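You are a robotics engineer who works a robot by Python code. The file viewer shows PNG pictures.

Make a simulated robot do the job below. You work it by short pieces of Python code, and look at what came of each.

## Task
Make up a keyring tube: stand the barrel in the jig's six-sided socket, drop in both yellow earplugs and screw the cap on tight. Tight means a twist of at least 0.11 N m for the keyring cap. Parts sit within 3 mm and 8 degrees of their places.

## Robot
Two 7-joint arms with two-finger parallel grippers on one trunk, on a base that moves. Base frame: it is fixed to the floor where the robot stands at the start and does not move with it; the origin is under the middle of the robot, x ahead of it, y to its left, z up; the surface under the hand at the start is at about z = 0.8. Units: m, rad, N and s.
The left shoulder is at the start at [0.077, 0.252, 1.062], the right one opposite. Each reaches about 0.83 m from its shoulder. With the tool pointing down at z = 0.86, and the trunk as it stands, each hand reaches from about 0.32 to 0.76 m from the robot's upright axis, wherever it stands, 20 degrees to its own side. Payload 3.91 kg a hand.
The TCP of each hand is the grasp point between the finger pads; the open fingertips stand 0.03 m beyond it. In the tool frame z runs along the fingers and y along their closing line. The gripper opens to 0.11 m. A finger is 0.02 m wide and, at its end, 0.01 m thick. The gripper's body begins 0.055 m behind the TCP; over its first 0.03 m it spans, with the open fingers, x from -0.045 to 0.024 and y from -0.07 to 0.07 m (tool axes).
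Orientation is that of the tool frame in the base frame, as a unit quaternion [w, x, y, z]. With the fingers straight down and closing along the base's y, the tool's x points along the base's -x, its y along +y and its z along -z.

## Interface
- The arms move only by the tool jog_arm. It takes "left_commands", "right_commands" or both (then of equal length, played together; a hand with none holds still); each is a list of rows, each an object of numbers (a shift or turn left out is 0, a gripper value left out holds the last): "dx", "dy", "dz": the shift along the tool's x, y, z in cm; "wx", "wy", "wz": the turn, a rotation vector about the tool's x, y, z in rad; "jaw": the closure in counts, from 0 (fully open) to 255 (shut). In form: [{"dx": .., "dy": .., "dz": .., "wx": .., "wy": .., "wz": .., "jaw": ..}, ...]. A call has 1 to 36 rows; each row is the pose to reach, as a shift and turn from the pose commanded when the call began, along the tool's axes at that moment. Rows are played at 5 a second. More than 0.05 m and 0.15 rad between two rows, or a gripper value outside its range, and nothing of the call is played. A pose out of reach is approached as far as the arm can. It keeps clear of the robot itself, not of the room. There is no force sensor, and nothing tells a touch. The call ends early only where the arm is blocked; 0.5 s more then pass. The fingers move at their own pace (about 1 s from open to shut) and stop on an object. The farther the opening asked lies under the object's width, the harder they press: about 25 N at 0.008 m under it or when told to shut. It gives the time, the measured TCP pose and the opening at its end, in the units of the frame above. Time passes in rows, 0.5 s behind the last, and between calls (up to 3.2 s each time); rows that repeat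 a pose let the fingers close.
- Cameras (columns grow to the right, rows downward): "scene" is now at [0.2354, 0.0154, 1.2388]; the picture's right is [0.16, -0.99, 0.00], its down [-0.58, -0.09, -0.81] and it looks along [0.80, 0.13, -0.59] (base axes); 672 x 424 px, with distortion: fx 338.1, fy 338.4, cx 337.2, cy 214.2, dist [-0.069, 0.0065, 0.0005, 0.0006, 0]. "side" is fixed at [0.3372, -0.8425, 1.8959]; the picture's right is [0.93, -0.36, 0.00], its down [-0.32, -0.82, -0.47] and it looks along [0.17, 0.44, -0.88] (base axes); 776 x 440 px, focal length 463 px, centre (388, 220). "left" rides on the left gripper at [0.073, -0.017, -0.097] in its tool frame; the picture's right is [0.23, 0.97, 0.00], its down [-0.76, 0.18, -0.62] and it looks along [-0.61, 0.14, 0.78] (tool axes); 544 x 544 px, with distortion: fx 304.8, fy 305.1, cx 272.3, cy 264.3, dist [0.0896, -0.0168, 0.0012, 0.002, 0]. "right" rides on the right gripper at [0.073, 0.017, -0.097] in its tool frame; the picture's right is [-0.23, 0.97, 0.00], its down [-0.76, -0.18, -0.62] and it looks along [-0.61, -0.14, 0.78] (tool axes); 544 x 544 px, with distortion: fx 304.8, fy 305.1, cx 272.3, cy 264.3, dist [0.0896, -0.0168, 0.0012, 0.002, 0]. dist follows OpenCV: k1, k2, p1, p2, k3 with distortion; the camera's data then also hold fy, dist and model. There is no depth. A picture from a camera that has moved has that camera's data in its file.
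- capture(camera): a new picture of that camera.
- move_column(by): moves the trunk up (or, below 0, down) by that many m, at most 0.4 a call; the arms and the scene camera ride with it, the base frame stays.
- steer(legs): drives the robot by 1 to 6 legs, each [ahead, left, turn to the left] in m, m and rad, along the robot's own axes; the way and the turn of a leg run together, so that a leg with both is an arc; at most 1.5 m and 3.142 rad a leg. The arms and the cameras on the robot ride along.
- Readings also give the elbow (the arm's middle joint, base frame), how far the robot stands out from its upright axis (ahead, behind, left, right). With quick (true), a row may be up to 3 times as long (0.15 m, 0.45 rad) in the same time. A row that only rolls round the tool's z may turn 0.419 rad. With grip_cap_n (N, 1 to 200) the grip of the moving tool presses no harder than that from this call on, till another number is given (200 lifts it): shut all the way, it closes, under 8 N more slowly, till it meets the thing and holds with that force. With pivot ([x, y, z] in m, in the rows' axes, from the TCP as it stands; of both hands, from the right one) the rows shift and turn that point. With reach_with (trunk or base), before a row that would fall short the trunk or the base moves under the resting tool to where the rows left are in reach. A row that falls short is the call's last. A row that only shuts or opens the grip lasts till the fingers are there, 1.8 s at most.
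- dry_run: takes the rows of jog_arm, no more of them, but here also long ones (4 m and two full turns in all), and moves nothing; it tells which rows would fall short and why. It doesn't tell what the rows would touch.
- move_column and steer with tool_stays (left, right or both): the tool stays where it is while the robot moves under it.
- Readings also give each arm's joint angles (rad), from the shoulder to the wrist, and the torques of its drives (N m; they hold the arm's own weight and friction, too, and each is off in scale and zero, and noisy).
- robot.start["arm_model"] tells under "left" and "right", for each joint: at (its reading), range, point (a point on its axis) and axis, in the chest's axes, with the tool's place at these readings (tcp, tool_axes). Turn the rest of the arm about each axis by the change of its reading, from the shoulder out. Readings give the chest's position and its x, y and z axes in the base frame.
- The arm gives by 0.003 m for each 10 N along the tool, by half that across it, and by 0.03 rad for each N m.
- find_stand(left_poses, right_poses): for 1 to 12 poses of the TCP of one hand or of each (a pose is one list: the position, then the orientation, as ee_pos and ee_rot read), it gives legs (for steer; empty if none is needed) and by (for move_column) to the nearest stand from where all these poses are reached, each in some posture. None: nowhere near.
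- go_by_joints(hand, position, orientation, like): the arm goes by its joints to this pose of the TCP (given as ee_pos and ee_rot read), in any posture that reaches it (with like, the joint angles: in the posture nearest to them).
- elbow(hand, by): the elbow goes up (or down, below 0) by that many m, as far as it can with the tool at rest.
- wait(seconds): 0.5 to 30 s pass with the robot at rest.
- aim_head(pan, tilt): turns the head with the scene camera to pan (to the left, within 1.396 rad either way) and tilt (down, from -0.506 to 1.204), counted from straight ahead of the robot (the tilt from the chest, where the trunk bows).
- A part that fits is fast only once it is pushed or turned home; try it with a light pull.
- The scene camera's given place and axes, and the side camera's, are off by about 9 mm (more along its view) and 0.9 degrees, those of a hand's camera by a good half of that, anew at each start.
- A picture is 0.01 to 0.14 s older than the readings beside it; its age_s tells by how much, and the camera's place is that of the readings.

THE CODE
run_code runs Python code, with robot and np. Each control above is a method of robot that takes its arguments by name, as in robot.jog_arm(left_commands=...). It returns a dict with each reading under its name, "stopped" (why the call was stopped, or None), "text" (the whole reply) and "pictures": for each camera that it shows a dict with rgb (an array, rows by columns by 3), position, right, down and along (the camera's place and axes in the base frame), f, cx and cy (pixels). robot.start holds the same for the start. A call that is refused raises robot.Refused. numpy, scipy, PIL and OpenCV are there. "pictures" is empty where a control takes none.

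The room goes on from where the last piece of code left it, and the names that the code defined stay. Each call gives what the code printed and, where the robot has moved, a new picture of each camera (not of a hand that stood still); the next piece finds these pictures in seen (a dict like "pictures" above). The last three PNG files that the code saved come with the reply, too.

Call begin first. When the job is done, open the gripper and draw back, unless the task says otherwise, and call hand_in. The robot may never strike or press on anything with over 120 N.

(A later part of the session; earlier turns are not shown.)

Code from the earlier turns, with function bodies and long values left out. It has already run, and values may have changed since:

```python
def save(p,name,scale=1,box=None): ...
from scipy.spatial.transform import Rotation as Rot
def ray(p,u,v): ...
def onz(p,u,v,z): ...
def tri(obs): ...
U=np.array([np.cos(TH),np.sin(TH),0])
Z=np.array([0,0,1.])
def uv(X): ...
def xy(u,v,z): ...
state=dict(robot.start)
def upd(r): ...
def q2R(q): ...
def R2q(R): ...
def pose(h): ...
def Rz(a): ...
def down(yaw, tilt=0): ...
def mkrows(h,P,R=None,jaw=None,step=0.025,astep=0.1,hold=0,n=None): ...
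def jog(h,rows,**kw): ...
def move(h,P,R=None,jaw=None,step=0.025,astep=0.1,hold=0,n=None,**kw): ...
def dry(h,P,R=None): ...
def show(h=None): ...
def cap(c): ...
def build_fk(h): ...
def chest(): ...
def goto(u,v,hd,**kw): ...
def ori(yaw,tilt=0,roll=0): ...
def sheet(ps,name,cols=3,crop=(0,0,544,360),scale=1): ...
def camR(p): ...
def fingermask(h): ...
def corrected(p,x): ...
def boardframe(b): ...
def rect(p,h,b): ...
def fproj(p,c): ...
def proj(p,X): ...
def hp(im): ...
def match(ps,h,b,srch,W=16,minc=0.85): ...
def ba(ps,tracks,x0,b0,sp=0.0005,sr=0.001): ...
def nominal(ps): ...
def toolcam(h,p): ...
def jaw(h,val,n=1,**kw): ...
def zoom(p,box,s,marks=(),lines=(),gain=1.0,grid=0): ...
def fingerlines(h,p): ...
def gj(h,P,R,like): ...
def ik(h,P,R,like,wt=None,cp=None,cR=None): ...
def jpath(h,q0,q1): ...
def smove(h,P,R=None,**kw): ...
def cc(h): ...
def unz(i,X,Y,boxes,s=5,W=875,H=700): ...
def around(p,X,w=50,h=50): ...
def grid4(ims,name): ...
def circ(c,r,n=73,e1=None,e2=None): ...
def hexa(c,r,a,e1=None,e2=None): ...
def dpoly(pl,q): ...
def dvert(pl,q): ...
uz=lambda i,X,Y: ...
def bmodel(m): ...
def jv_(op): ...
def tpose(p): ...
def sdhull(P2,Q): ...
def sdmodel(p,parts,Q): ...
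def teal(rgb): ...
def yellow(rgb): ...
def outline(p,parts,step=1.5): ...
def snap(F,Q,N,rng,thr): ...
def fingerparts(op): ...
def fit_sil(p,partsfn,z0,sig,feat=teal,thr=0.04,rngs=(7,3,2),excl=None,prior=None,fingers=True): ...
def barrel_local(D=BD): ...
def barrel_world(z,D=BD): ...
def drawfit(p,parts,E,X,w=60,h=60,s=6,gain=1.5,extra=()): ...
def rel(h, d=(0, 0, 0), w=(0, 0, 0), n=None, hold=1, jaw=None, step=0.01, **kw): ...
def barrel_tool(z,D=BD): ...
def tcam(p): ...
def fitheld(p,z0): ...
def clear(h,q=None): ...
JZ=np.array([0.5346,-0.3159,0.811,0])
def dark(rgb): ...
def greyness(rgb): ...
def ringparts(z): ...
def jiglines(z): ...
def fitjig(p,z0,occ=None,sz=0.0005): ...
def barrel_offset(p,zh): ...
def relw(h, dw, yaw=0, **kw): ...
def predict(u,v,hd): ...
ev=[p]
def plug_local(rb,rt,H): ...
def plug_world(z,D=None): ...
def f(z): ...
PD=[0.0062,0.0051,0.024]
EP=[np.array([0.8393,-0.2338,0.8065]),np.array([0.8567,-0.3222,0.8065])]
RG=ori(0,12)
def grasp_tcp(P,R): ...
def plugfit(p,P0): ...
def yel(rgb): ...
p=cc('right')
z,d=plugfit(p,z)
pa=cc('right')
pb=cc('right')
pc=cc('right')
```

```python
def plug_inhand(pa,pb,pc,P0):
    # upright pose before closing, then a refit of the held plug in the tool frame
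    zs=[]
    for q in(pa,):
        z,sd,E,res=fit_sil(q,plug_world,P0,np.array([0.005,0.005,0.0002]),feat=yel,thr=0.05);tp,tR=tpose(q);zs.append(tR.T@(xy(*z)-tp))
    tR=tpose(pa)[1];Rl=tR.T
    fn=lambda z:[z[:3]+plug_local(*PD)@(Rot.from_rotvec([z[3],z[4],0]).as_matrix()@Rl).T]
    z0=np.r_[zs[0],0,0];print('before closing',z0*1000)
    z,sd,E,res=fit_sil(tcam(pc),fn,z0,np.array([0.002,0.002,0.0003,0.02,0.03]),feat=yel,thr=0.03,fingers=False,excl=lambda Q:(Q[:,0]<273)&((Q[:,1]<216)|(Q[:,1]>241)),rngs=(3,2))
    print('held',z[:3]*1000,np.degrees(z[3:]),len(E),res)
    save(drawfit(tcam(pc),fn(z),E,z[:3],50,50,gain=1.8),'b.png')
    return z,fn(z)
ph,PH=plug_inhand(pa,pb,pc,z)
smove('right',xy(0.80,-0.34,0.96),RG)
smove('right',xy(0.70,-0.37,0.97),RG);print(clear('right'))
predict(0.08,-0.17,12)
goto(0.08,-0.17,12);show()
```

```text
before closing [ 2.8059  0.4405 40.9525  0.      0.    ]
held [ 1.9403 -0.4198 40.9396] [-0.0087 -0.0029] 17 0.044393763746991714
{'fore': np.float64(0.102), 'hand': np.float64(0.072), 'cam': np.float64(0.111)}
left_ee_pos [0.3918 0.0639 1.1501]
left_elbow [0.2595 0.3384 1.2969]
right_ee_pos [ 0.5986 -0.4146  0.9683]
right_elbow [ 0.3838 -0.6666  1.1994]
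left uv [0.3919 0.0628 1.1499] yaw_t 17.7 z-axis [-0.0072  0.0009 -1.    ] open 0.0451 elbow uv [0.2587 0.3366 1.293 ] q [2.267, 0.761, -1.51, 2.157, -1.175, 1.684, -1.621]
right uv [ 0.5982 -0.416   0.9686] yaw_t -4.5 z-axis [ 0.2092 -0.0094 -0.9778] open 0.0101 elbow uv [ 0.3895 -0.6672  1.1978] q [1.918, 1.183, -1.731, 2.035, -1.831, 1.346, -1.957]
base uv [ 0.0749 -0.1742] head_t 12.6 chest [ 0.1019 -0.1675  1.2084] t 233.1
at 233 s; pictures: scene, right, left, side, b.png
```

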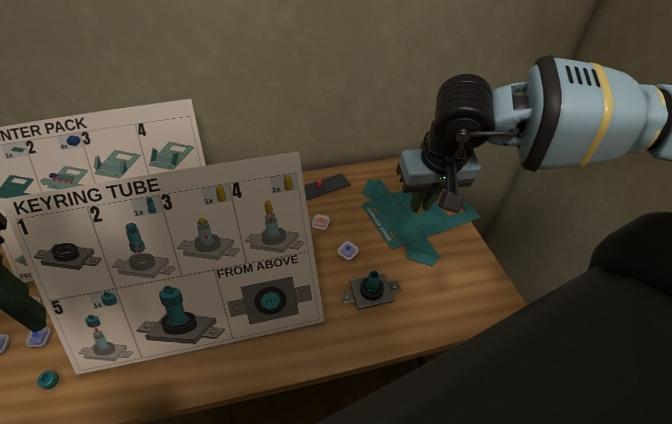

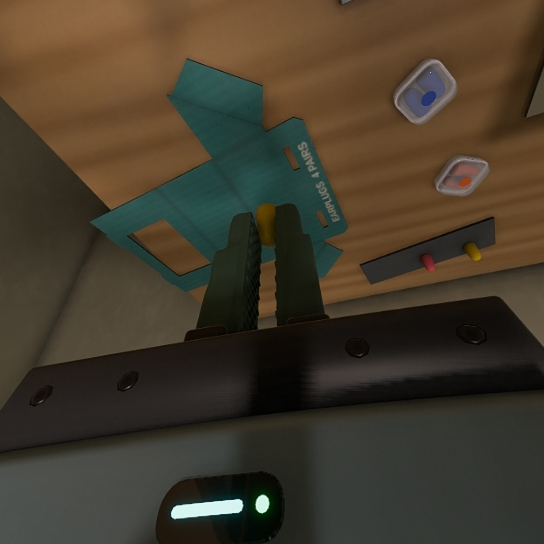

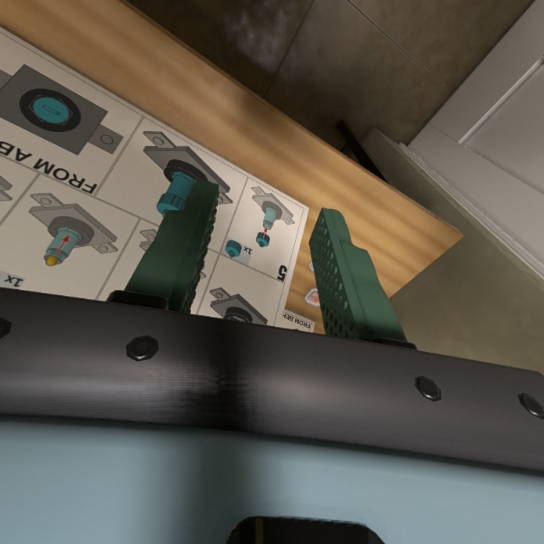

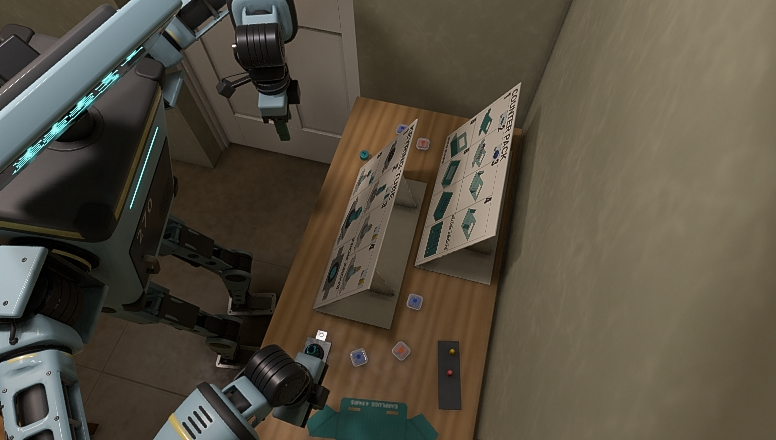

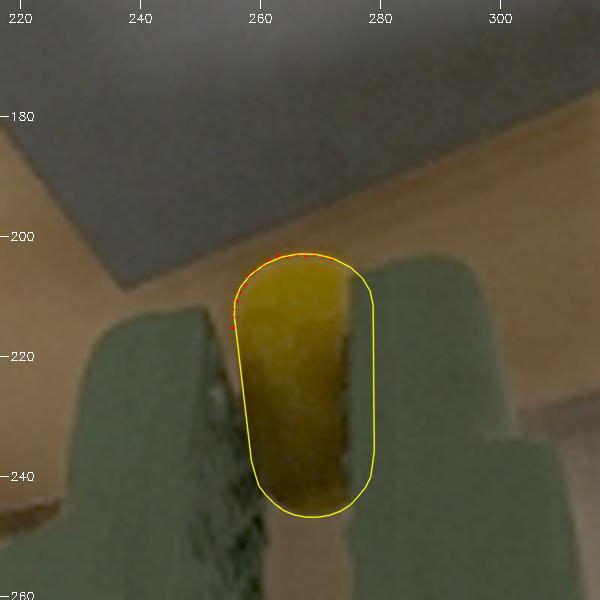

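```python
M0=np.array([0.5343,-0.3163,0.863])
def plug_tcp(R,M,h): return xy(*M)+h*Z-R@ph[:3]
mv=[]
for y,off in((75,(0,0.012,0.04)),(-10,(0.012,-0.005,0.04)),(25,(0,0,0.025))):
    R=ori(y,12)
    if smove('right',plug_tcp(R,M0+off,0),R,hold=2): mv.append(cc('right'));show('right');print(clear('right'))
boxes=[around(q,xy(*M0)-0.02*Z,60,60) for q in mv];print(boxes)
save(np.hstack([zoom(q,b_,5,gain=1.8,grid=20) for q,b_ in zip(mv,boxes)]),'a.png')
```

```text
NOT MOVED: right hand would fall short: row 14 (row 14: joint 7 at its end (1 is at the shoulder); short by 0.007 m and 0.087 rad; another posture of the arm reaches the last pose; with reach_with the robot looks for a place from which the rows are in reach)
right uv [ 0.5399 -0.3195  0.9439] yaw_t -9.9 z-axis [ 0.2034 -0.0327 -0.9785] open 0.0101 elbow uv [ 0.4395 -0.6107  1.1861] q [1.861, 0.949, -1.754, 2.182, -1.934, 1.421, -1.471]
base uv [ 0.0746 -0.1743] head_t 12.6 chest [ 0.1013 -0.1683  1.2073] t 234.9
{'fore': np.float64(0.114), 'hand': np.float64(0.037), 'cam': np.float64(0.133)}
right uv [ 0.5291 -0.3184  0.9278] yaw_t 25.0 z-axis [ 0.1869  0.0865 -0.9786] open 0.0101 elbow uv [ 0.4288 -0.6286  1.1792] q [1.836, 1.019, -1.789, 2.218, -1.958, 1.264, -2.089]
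base uv [ 0.0746 -0.1743] head_t 12.6 chest [ 0.1013 -0.1683  1.2073] t 237.0
{'fore': np.float64(0.126), 'hand': np.float64(0.042), 'cam': np.float64(0.167)}
[(202, 70, 322, 190), (203, 105, 323, 225)]
at 237 s; pictures: scene, right, side, a.png
```

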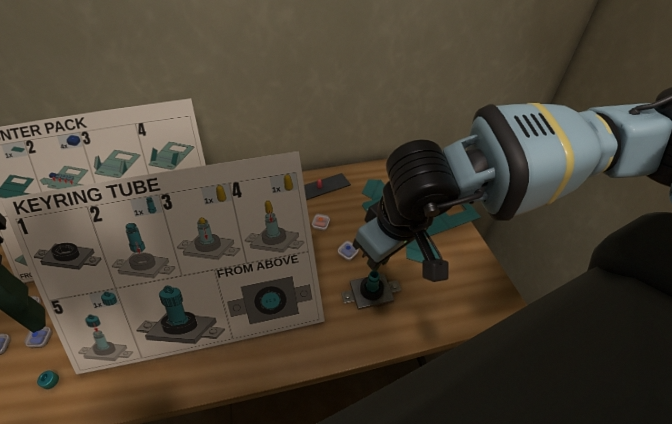

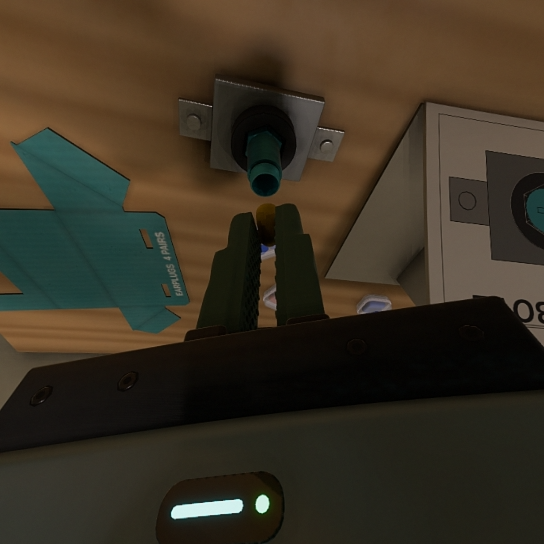

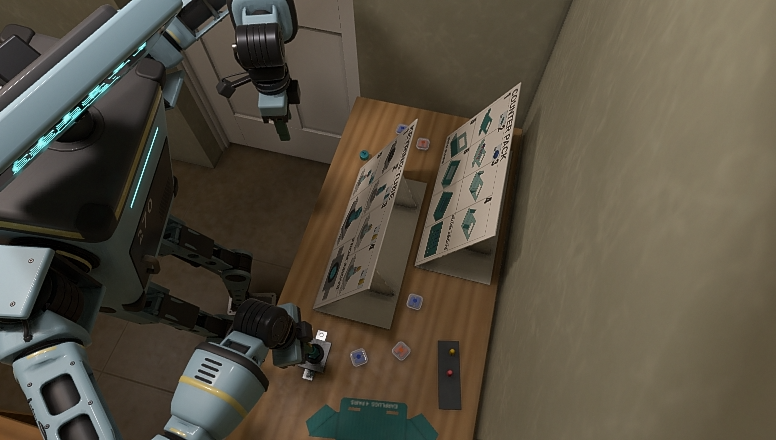

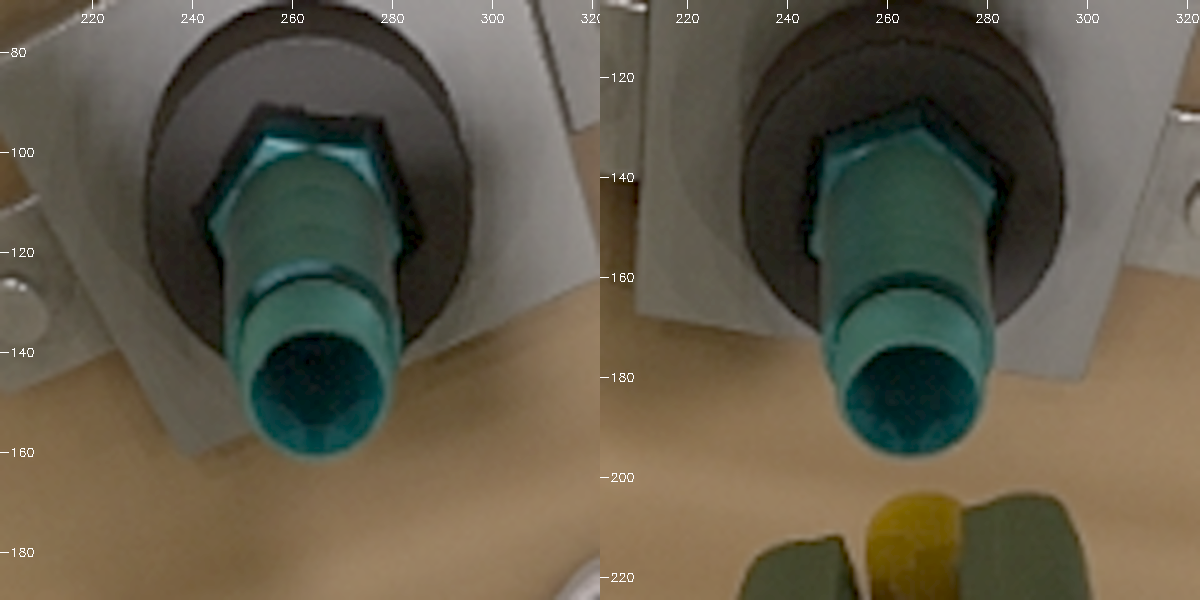

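```python
def dgreen(rgb): return -np.log(rgb.astype(np.float32)[...,:2].sum(2)/2+5)
def mouthfit(p,M,excl=None,rngs=(6,3,2)):
    fn=lambda z:[circ(xy(*z),0.0076)]
    return fit_sil(p,fn,M,np.array([0.004,0.004,0.0001]),feat=dgreen,thr=0.04,excl=excl,rngs=rngs)
ob=[]
for q in mv:
    z,sd,E,res=mouthfit(q,M0);zj,_=fitjig(q,JZ,occ=lambda Q:sdmodel(q,barrel_world(np.r_[z[:2],0.811,0,0,0]),Q),sz=0.003);print(z,len(E),res,'jig',zj)
    ob.append((q,*proj(q,xy(*z))[0]))
    tp,tR=tpose(q);d=uv(xy(*z)-(tp+tR@ph[:3]));print('plug->mouth',d*1000)
print(uv(tri(ob)[0]))
def plug_offset(p,M,ph,PH):
    tq=tcam(p)
    z,sd,E,res=mouthfit(p,M,excl=lambda Q:sdmodel(tq,PH,Q)>2,rngs=(4,2,2))
    zj,_=fitjig(p,JZ,occ=lambda Q:sdmodel(p,barrel_world(np.r_[z[:2],0.811,0,0,0]),Q),sz=0.003)
    tp,tR=tpose(p);d=uv(xy(*z)-(tp+tR@ph[:3]));print('mouth',z,len(E),'jig',zj,'plug->mouth',d*1000)
    bx=around(p,xy(*z),50,55)
    save(np.hstack([zoom(p,bx,7,gain=1.9,grid=20),zoom(p,bx,7,gain=1.9,marks=E,lines=[proj(p,circ(xy(*z),0.0076)),proj(p,circ(tp+tR@ph[:3],0.0062))])]),'a.png')
    return z,d
relw('right',(d[0],d[1],d[2]+0.008),hold=3,step=0.006)
p=cc('right');zm,d=plug_offset(p,z,ph,PH)
```

```text
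[ 0.5358 -0.3157  0.863 ] 54 0.0028207252856096276 jig [ 0.5355 -0.3151  0.8107  0.0043]
plug->mouth [-11.3572   5.4154 -40.7228]
[ 0.5349 -0.3158  0.863 ] 51 0.19394053005012712 jig [ 0.5348 -0.3155  0.8094  0.0072]
plug->mouth [  0.4561  -0.2705 -23.9771]
[ 0.5359 -0.3157  0.8621]
mouth [ 0.5355 -0.3178  0.863 ] 29 jig [ 0.535  -0.3177  0.8105  0.0039] plug->mouth [ 0.3427 -0.8607 -9.7959]
at 239 s; pictures: scene, right, side, a.png
```

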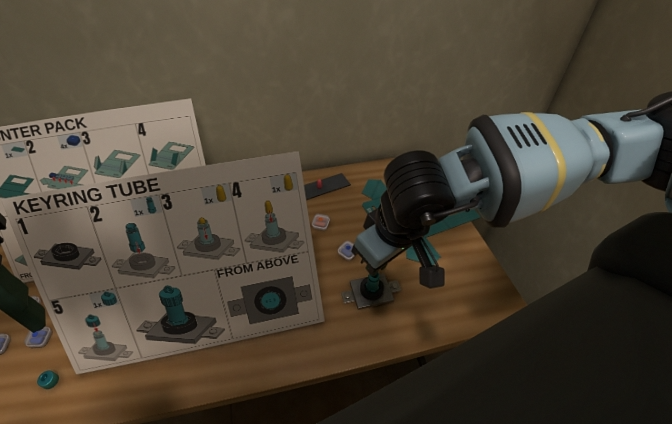

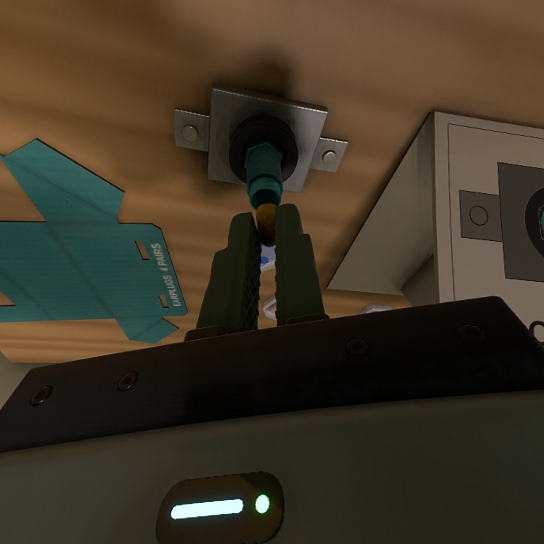

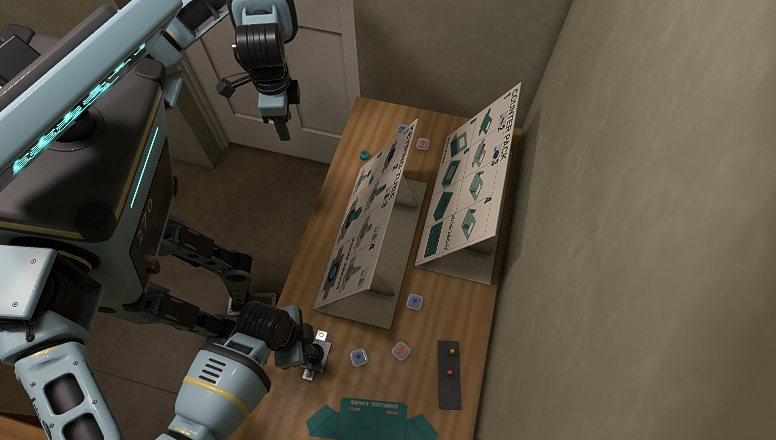

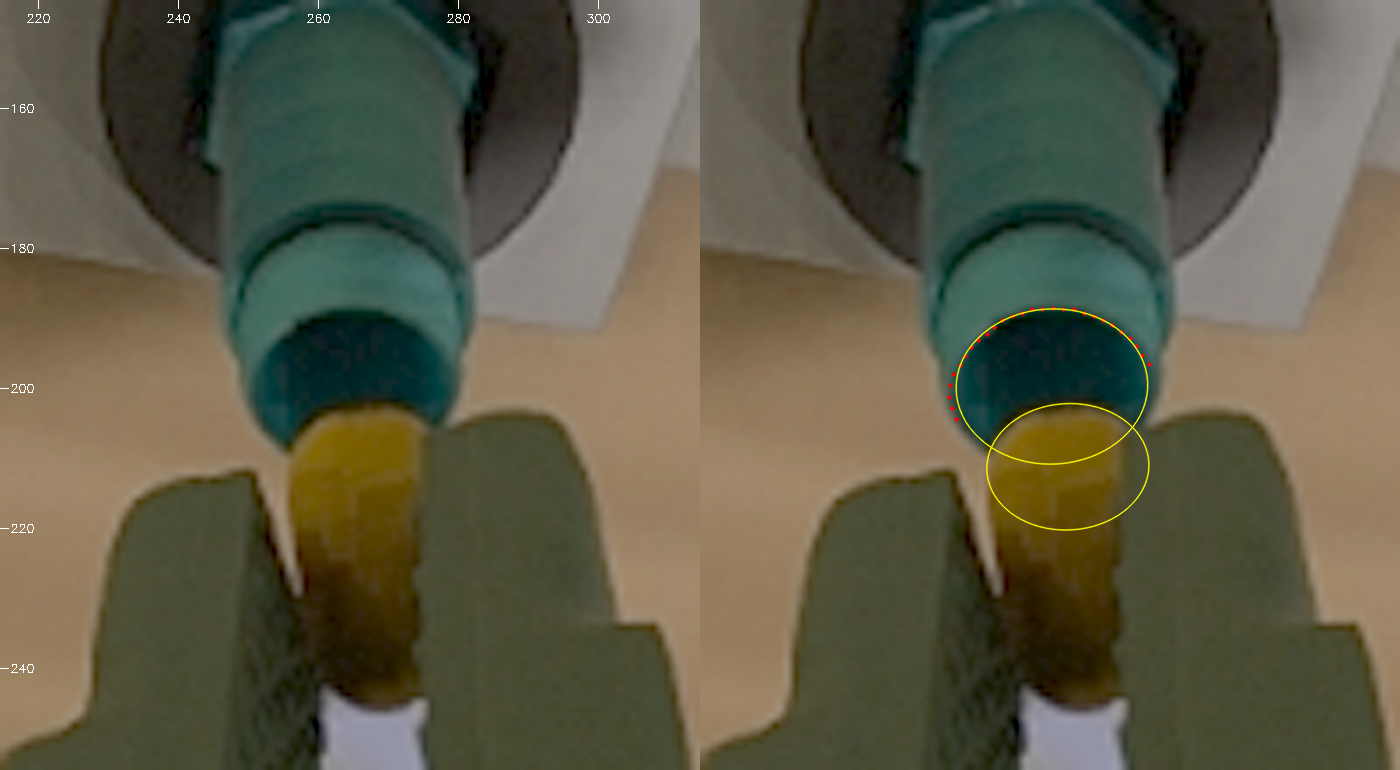

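```python
relw('right',(0.0004,-0.0011,-0.007),hold=3,step=0.004)
p=cc('right');zm,d=plug_offset(p,zm,ph,PH)
```

```text
mouth [ 0.5341 -0.3169  0.863 ] 19 jig [ 0.5345 -0.3166  0.8096  0.003 ] plug->mouth [-0.4812 -0.6821 -1.6361]
at 240 s; pictures: scene, right, side, a.png
```

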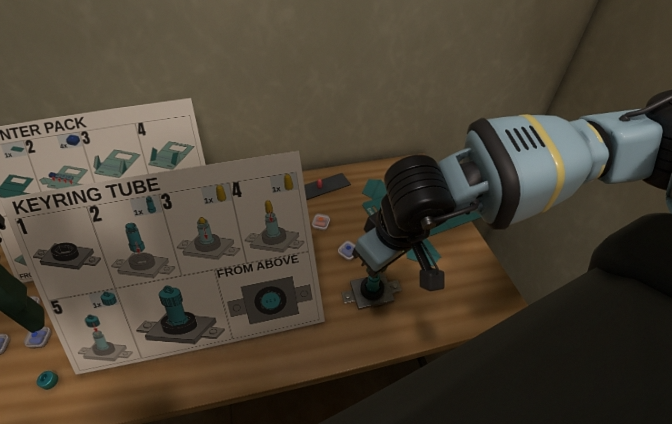

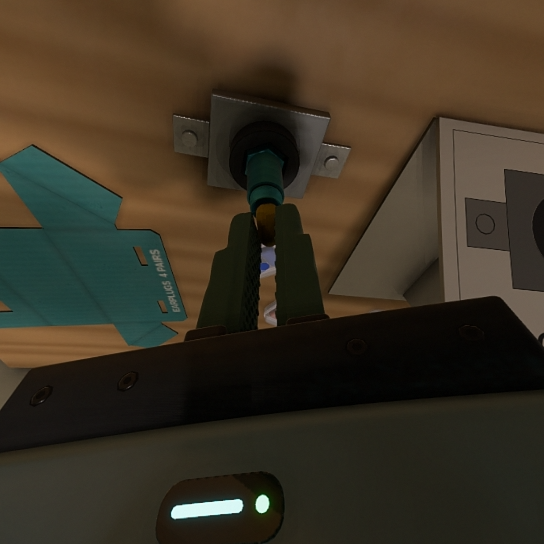

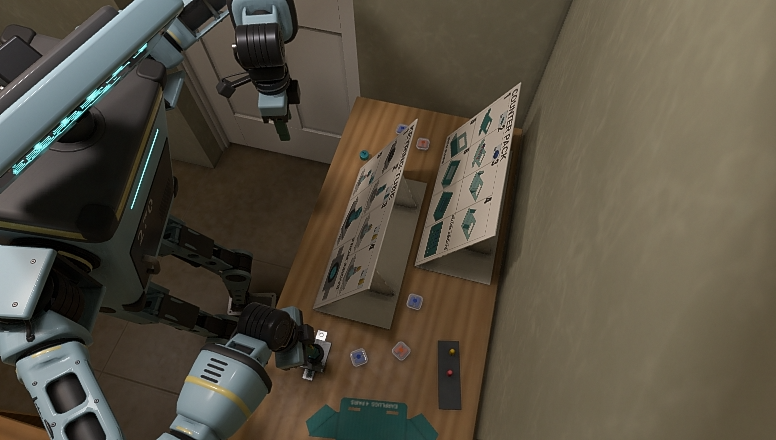

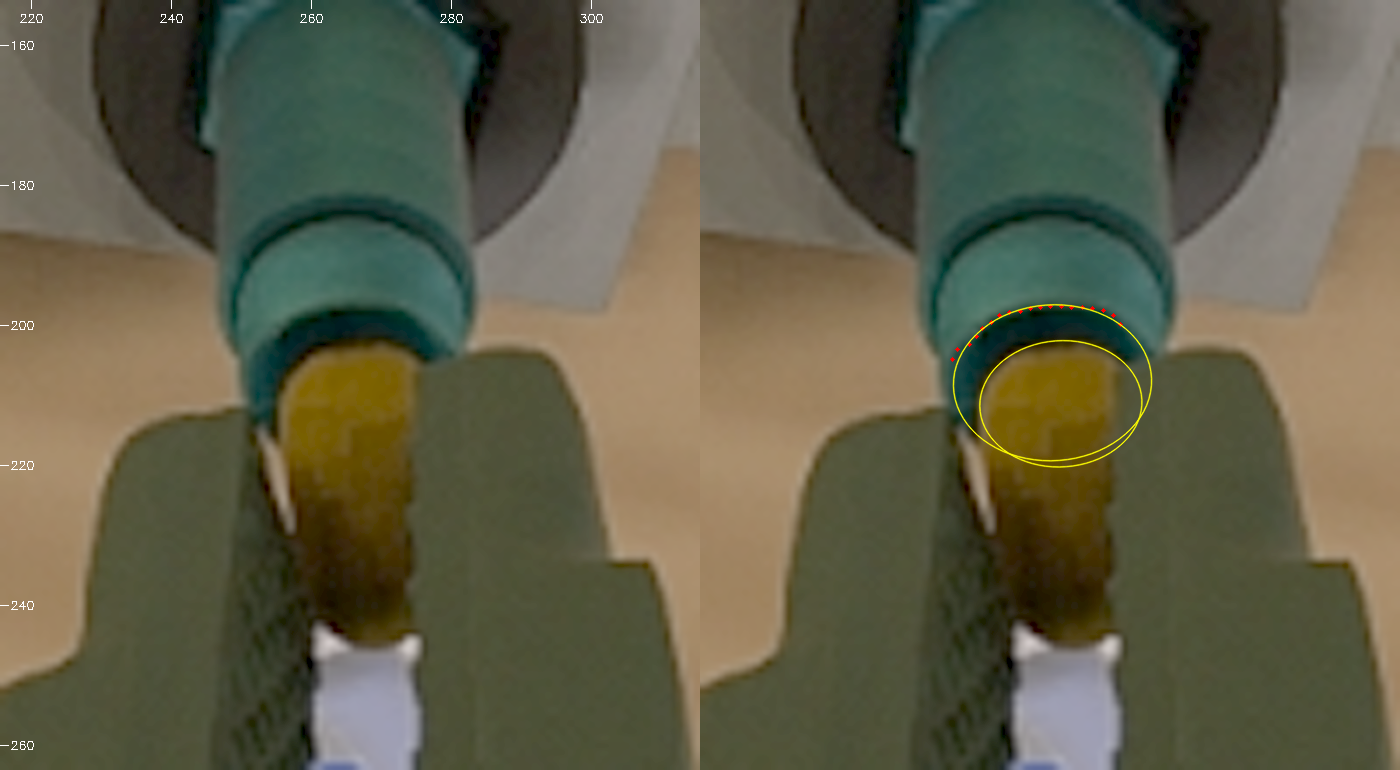

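```python
relw('right',(0,-0.0006,-0.0005),hold=2)
relw('right',(0,0,-0.004),hold=2,step=0.002)
p1=cc('right');print(uv(pose('right')[0]),state['right_joint torques'],state['right_opening'])
relw('right',(0,0,-0.0035),hold=2,step=0.002)
p2=cc('right');print(uv(pose('right')[0]),state['right_joint torques'],state['right_opening'])
for q in(p1,p2): tp,tR=tpose(q);print(uv(tp+tR@ph[:3]))
save(np.hstack([zoom(q,(225,165,310,265),7,gain=1.9,grid=20) for q in(p,p1,p2)]),'a.png')
```

```text
[ 0.5286 -0.3214  0.9024] [14.07, 1.61, 6.53, 0.88, -0.15, -0.07, -0.01] 0.0101
[ 0.5286 -0.3212  0.8986] [13.54, 1.18, 6.37, 0.86, -0.16, -0.04, -0.03] 0.0101
[ 0.536  -0.3177  0.8605]
[ 0.5356 -0.3184  0.8575]
at 243 s; pictures: scene, right, side, a.png
```

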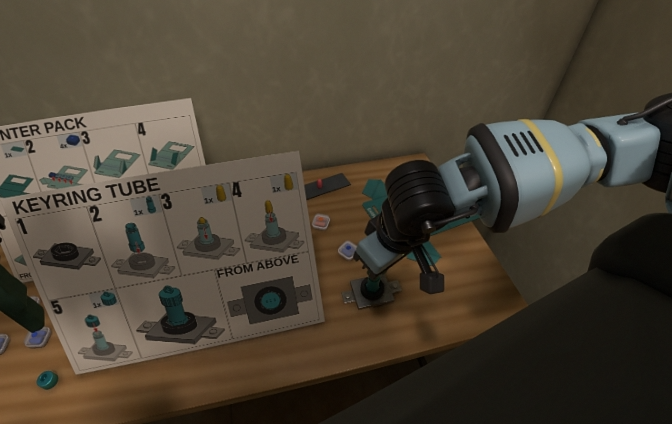

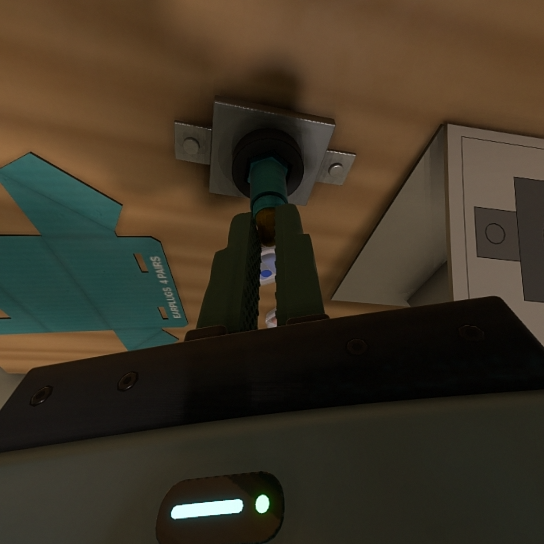

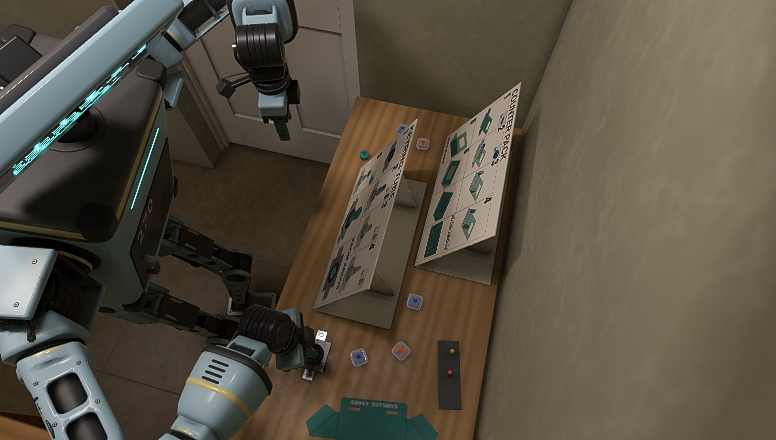

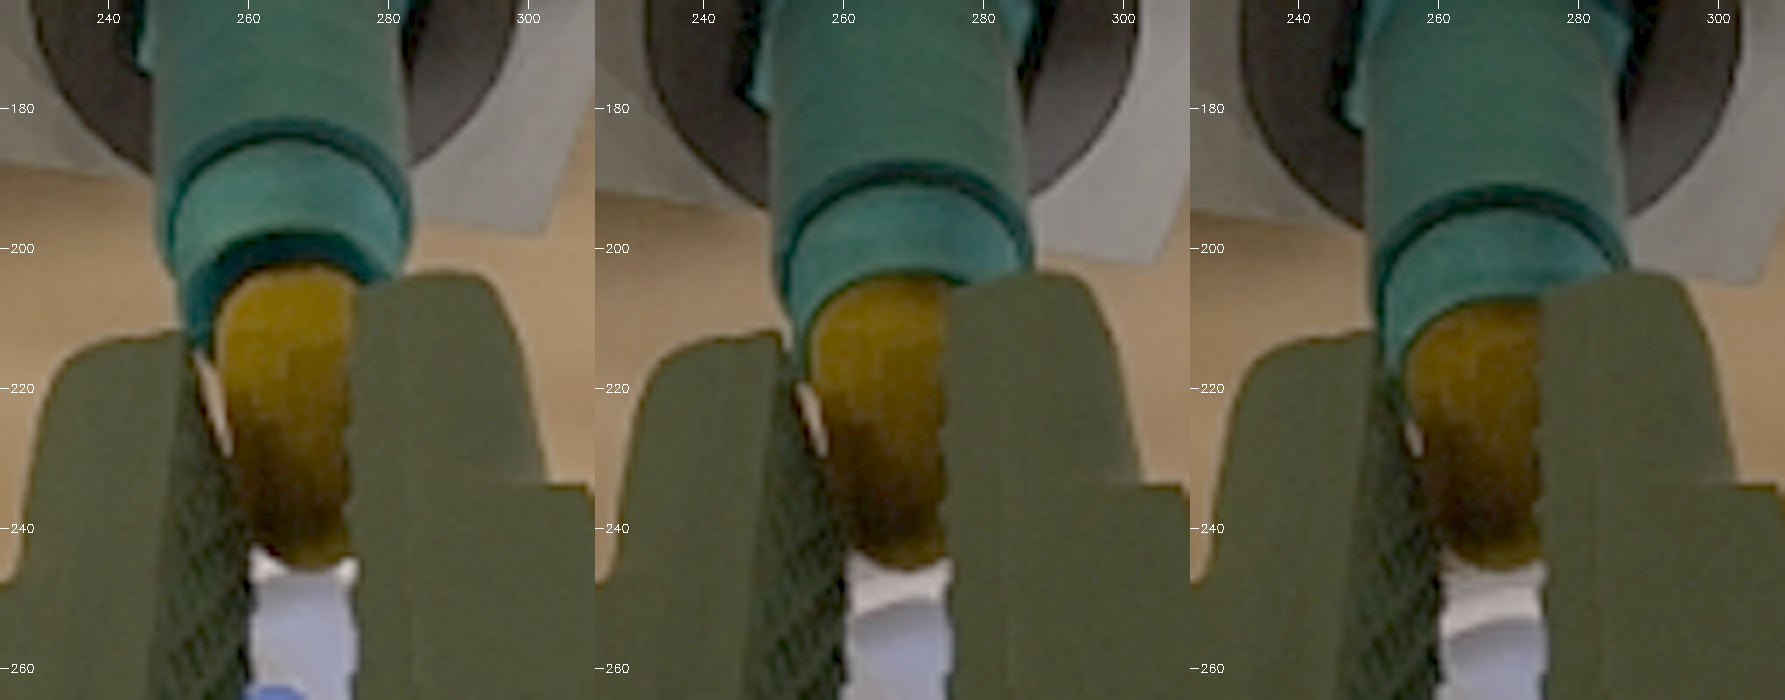

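```python
relw('right',(-0.0004,0.0005,-0.0015),hold=2)
p1=cc('right')
jaw('right',jv_(0.017),4);p2=cc('right');print(state['right_opening'])
save(np.hstack([zoom(q,(225,165,310,265),7,gain=1.9,grid=20) for q in(p1,p2)]),'a.png')
```

```text
0.0159
at 245 s; pictures: scene, right, side, a.png
```

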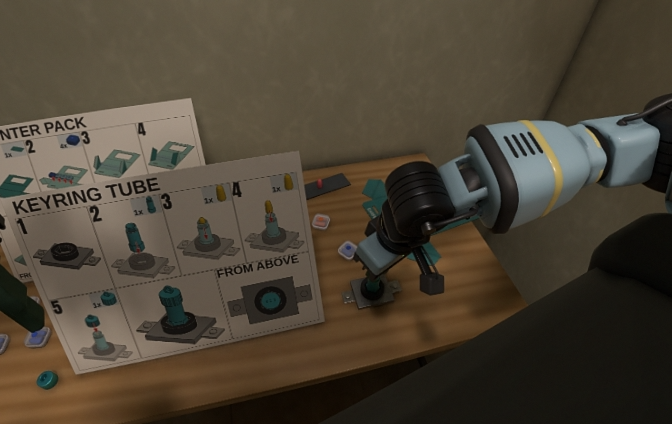

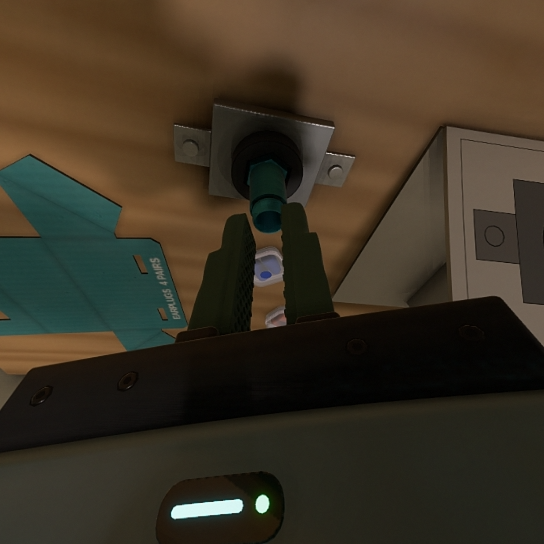

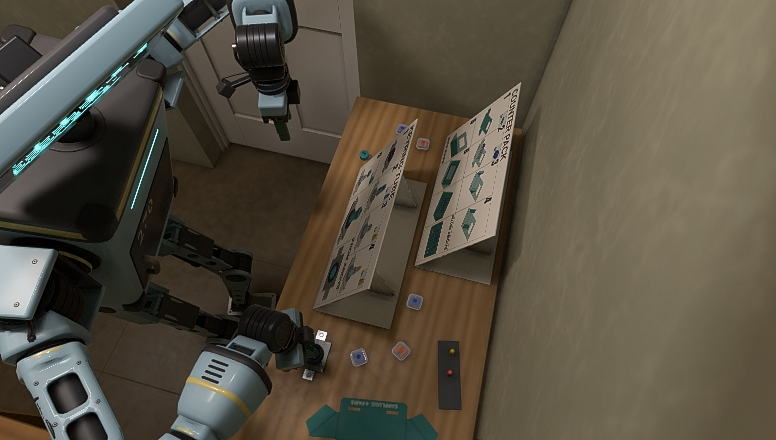

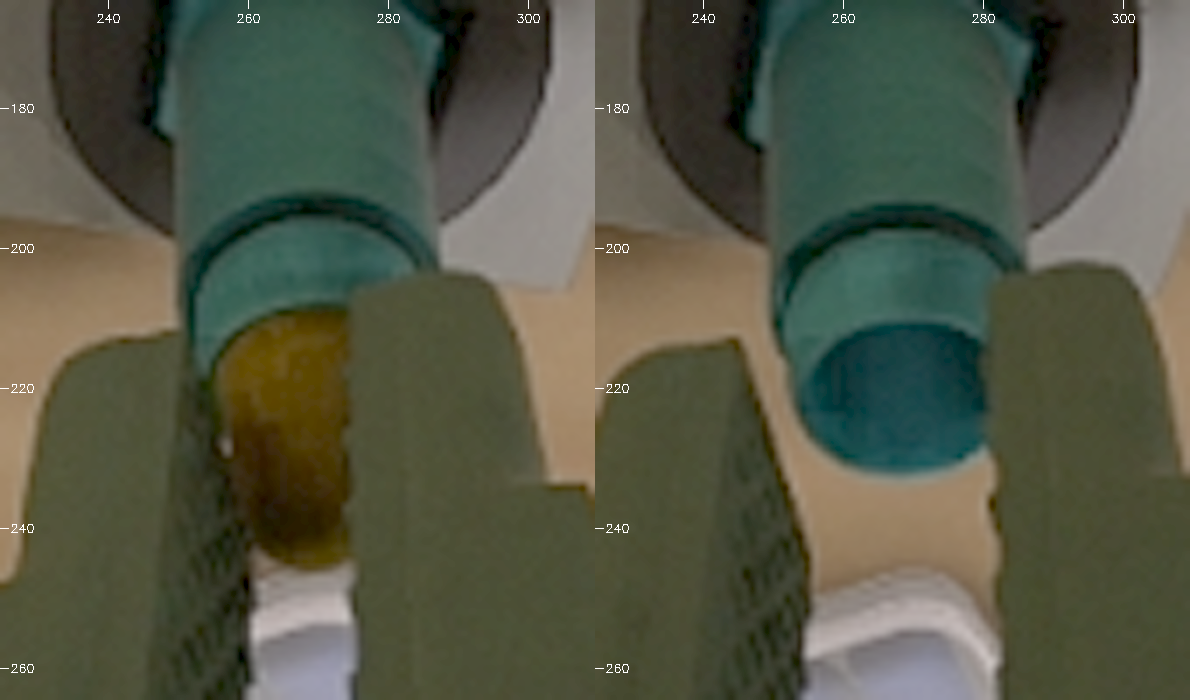

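```python
relw('right',(0,0,0.04),hold=1,jaw=jv_(0.027),step=0.01)
def cam_over(h,R,X):
    t=toolcam(h,cc(h))['position'];return np.array(X)-R@t
R=ori(25,-15);P=cam_over('right',R,xy(0.535,-0.3165,1.035));print(uv(P))
smove('right',P,R,hold=2);show('right');print(clear('right'))
p=cc('right')
save(zoom(p,around(p,xy(*M0),45,45),9,gain=2.0,grid=20),'a.png')
```

```text
[ 0.5878 -0.3144  0.9134]
right uv [ 0.5871 -0.3149  0.9111] yaw_t 25.2 z-axis [-0.231  -0.1083 -0.9669] open 0.0268 elbow uv [ 0.4783 -0.5476  1.179 ] q [1.854, 0.726, -1.806, 1.623, -1.463, 1.504, -2.48]
base uv [ 0.0746 -0.1743] head_t 12.6 chest [ 0.1007 -0.1677  1.2072] t 247.8
{'fore': np.float64(0.011), 'hand': np.float64(-0.004), 'cam': np.float64(0.094)}
at 248 s; pictures: scene, right, side, a.png
```

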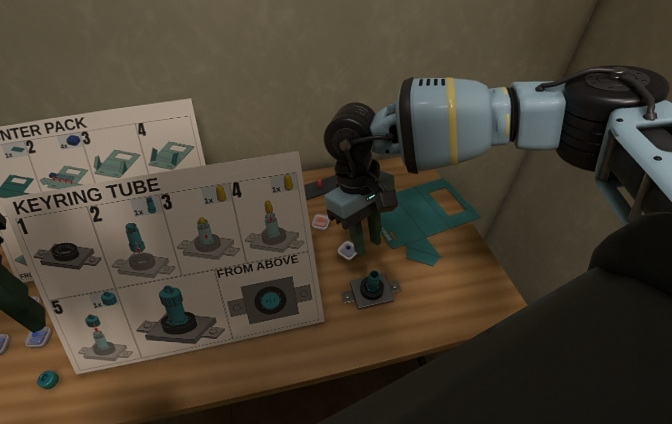

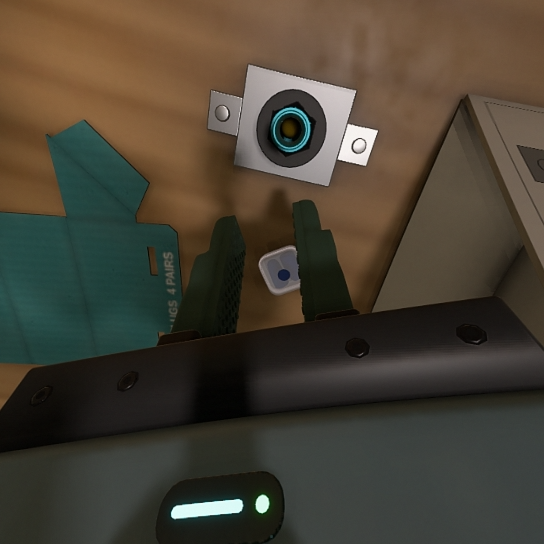

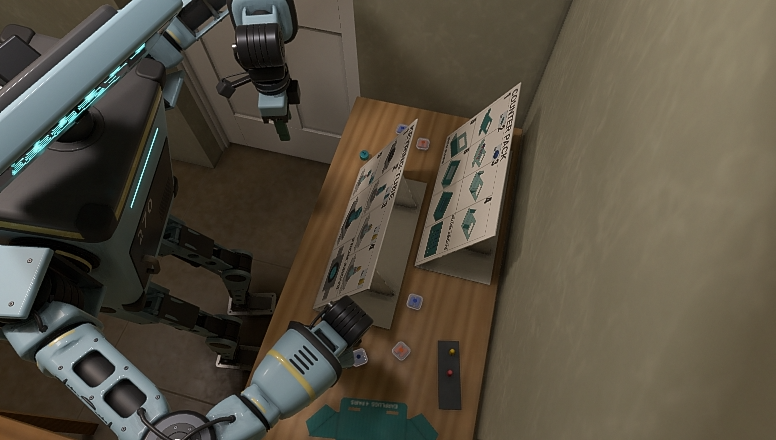

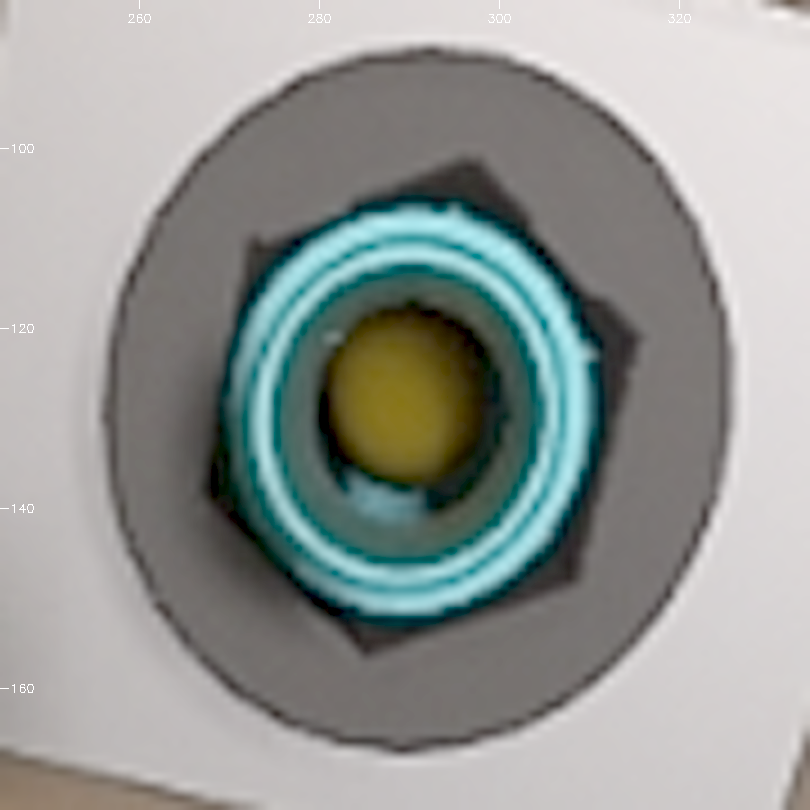

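```python
def pathclear(h,P,R,n=5):
    p0,R0_=pose(h);w=Rot.from_matrix(R0_.T@R).as_rotvec();q=np.array(state[h+'_joint angles']);m={}
    for s_ in np.linspace(0,1,n+1)[1:]:
        q=ik(h,p0+s_*(np.array(P)-p0),R0_@Rot.from_rotvec(w*s_).as_matrix(),q)[0]
        for k,v in clear(h,q).items(): m[k]=float(min(m.get(k,9),v))
    return m
def smove(h,P,R=None,minc=0.012,**kw):
    if R is None: R=pose(h)[1]
    t=dry(h,P,R)
    if 'every row' not in t: print('NOT MOVED:',t);return False
    m=pathclear(h,P,R)
    if min(m.values())<minc: print('NOT MOVED: board',m);return False
    move(h,P,R,**kw);return True
smove('right',xy(0.595,-0.42,0.97),ori(-4,12),minc=0)
predict(0.165,-0.17,17)
goto(0.165,-0.17,17);show();print(clear('right'))
for y in(0,15,25):
    R=ori(y,12);q=ik('right',grasp_tcp(EP[0],R),R,state['right_joint angles']);print(y,q,clear('right',q[0]))
```

```text
left_ee_pos [0.4624 0.0897 1.1508]
left_elbow [0.3086 0.3538 1.2938]
right_ee_pos [ 0.704  -0.373   0.9728]
right_elbow [ 0.5154 -0.6381  1.202 ]
left uv [0.4623 0.09   1.151 ] yaw_t 22.0 z-axis [-0.0054  0.0016 -1.    ] open 0.0451 elbow uv [0.3108 0.3522 1.2937] q [2.271, 0.761, -1.508, 2.157, -1.173, 1.686, -1.621]
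right uv [ 0.7047 -0.3748  0.9737] yaw_t 0.1 z-axis [ 0.2101 -0.0031 -0.9777] open 0.0268 elbow uv [ 0.5138 -0.6411  1.2031] q [1.955, 1.185, -1.758, 2.042, -1.819, 1.354, -1.958]
base uv [ 0.1657 -0.173 ] head_t 16.7 chest [ 0.1916 -0.1635  1.2084] t 251.4
{'fore': np.float64(0.108), 'hand': np.float64(0.077), 'cam': np.float64(0.115)}
0 (array([ 1.6995,  0.5392, -1.7519,  1.1844, -1.824 ,  1.1236, -2.1048]), np.float64(4.194629235328745e-05), array([ 0.6047, -0.4547,  1.1341])) {'fore': np.float64(0.051), 'hand': np.float64(0.065), 'cam': np.float64(0.123)}
15 (array([ 1.6964,  0.5666, -1.7464,  1.1969, -1.7872,  1.0789, -2.3935]), np.float64(4.8986794610158076e-05), array([ 0.603 , -0.4637,  1.1342])) {'fore': np.float64(0.059), 'hand': np.float64(0.069), 'cam': np.float64(0.125)}
25 (array([ 1.6911,  0.58  , -1.7363,  1.1937, -1.7542,  1.0581, -2.5986]), np.float64(5.6311105569167906e-05), array([ 0.6019, -0.4681,  1.1334])) {'fore': np.float64(0.065), 'hand': np.float64(0.073), 'cam': np.float64(0.132)}
at 251 s; pictures: scene, right, left, side
```

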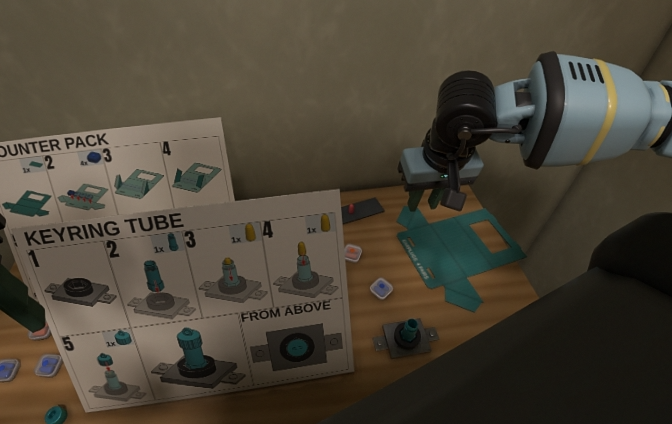

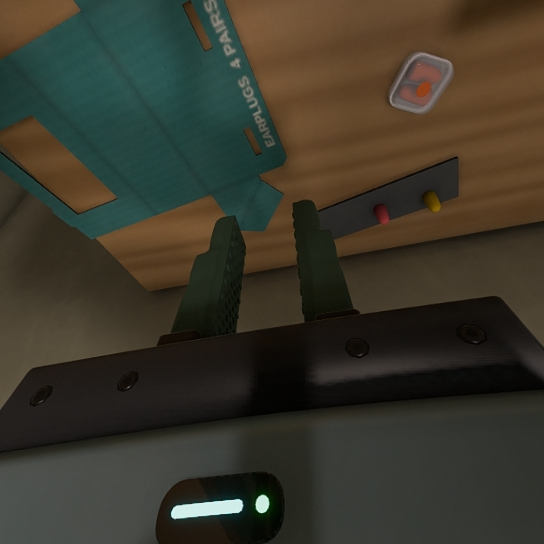

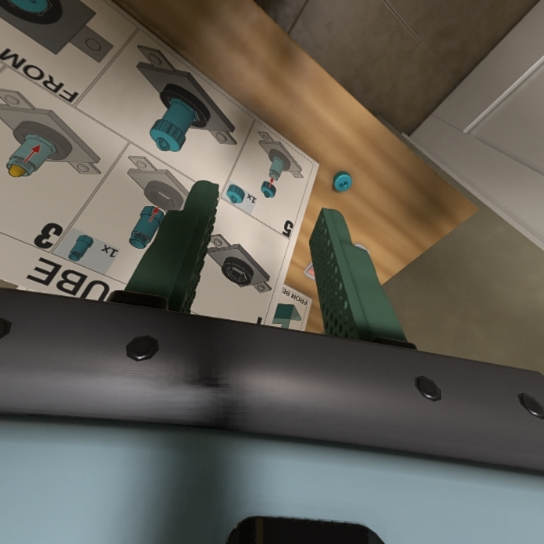

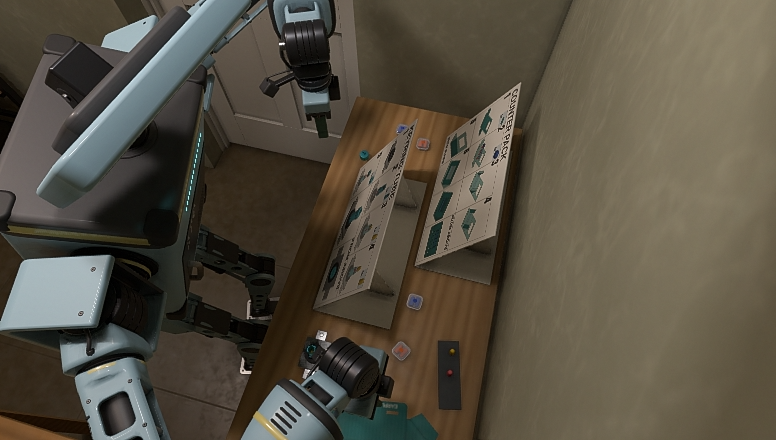

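```python
smove('right',xy(0.82,-0.31,0.92),ori(15,12))
ev2=[]
for P,y,t in(((0.835,-0.255,0.895),40,5),((0.835,-0.24,0.895),-35,5),(None,15,12)):
    R=ori(y,t);P=grasp_tcp(EP[0],R)+0.03*Z if P is None else xy(*P)
    if smove('right',P,R,hold=3,minc=0.025): ev2.append(cc('right'));show('right');print(clear('right'))
ob=[]
for q in ev2:
    z,d=plugfit(q,EP[0]);ob.append((q,*proj(q,xy(*z)+0.012*Z)[0]))
X,e=tri(ob);print(uv(X)-[0,0,0.012],e)
ob2=[]
for q in ev:
    if q is ev[2]: continue
    z_=fit_sil(q,plug_world,EP[0],np.array([0.005,0.005,0.0002]),feat=yel,thr=0.05)[0];ob2.append((q,*proj(q,xy(*z_)+0.012*Z)[0]))
X,e=tri(ob+ob2);print(uv(X)-[0,0,0.012],e)
```

```text
right uv [ 0.8345 -0.2522  0.897 ] yaw_t 39.9 z-axis [ 0.0642  0.0575 -0.9963] open 0.0268 elbow uv [ 0.6084 -0.4722  1.1602] q [1.787, 0.595, -1.726, 1.161, -1.587, 1.239, -2.969]
base uv [ 0.1659 -0.1729] head_t 16.7 chest [ 0.1917 -0.1628  1.2084] t 254.8
{'fore': np.float64(0.083), 'hand': np.float64(0.09), 'cam': np.float64(0.128)}
right uv [ 0.835  -0.2408  0.8936] yaw_t -34.9 z-axis [ 0.0723 -0.0534 -0.996 ] open 0.0268 elbow uv [ 0.6146 -0.4441  1.1622] q [1.799, 0.508, -1.765, 1.1, -1.637, 1.306, -1.616]
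base uv [ 0.1659 -0.1729] head_t 16.7 chest [ 0.1917 -0.1628  1.2082] t 258.3
{'fore': np.float64(0.063), 'hand': np.float64(0.083), 'cam': np.float64(0.126)}
right uv [ 0.8347 -0.2359  0.8757] yaw_t 14.8 z-axis [ 0.2005  0.0552 -0.9781] open 0.0268 elbow uv [ 0.6045 -0.4694  1.1589] q [1.773, 0.592, -1.784, 1.255, -1.742, 1.105, -2.372]
base uv [ 0.1659 -0.1729] head_t 16.7 chest [ 0.1918 -0.1628  1.2082] t 260.8
{'fore': np.float64(0.058), 'hand': np.float64(0.061), 'cam': np.float64(0.11)}
plug [ 0.8393 -0.2322  0.8065] 43 0.27310837803799815 to grasp (mm) [  5.44    17.5493 -51.1144]
plug [ 0.8389 -0.2312  0.8065] 58 0.4687300460980466 to grasp (mm) [  3.2874  10.803  -46.6728]
plug [ 0.8405 -0.2328  0.8064] 67 0.4761476692505612 to grasp (mm) [  0.8668   0.5786 -29.8934]
[ 0.8398 -0.2321  0.806 ] [np.float64(0.00018589976079189826), np.float64(0.0009466019394659869), np.float64(0.001115403172619383)]
[ 0.8398 -0.2327  0.8064] [np.float64(0.0006339551164190124), np.float64(0.0015539916634316993), np.float64(0.000624427721664559), np.float64(0.0014016811415845276), np.float64(0.0008149802807800058), np.float64(0.0014173859053738767), np.float64(0.0004556844243293347)]
at 261 s; pictures: scene, right, side, a.png
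```

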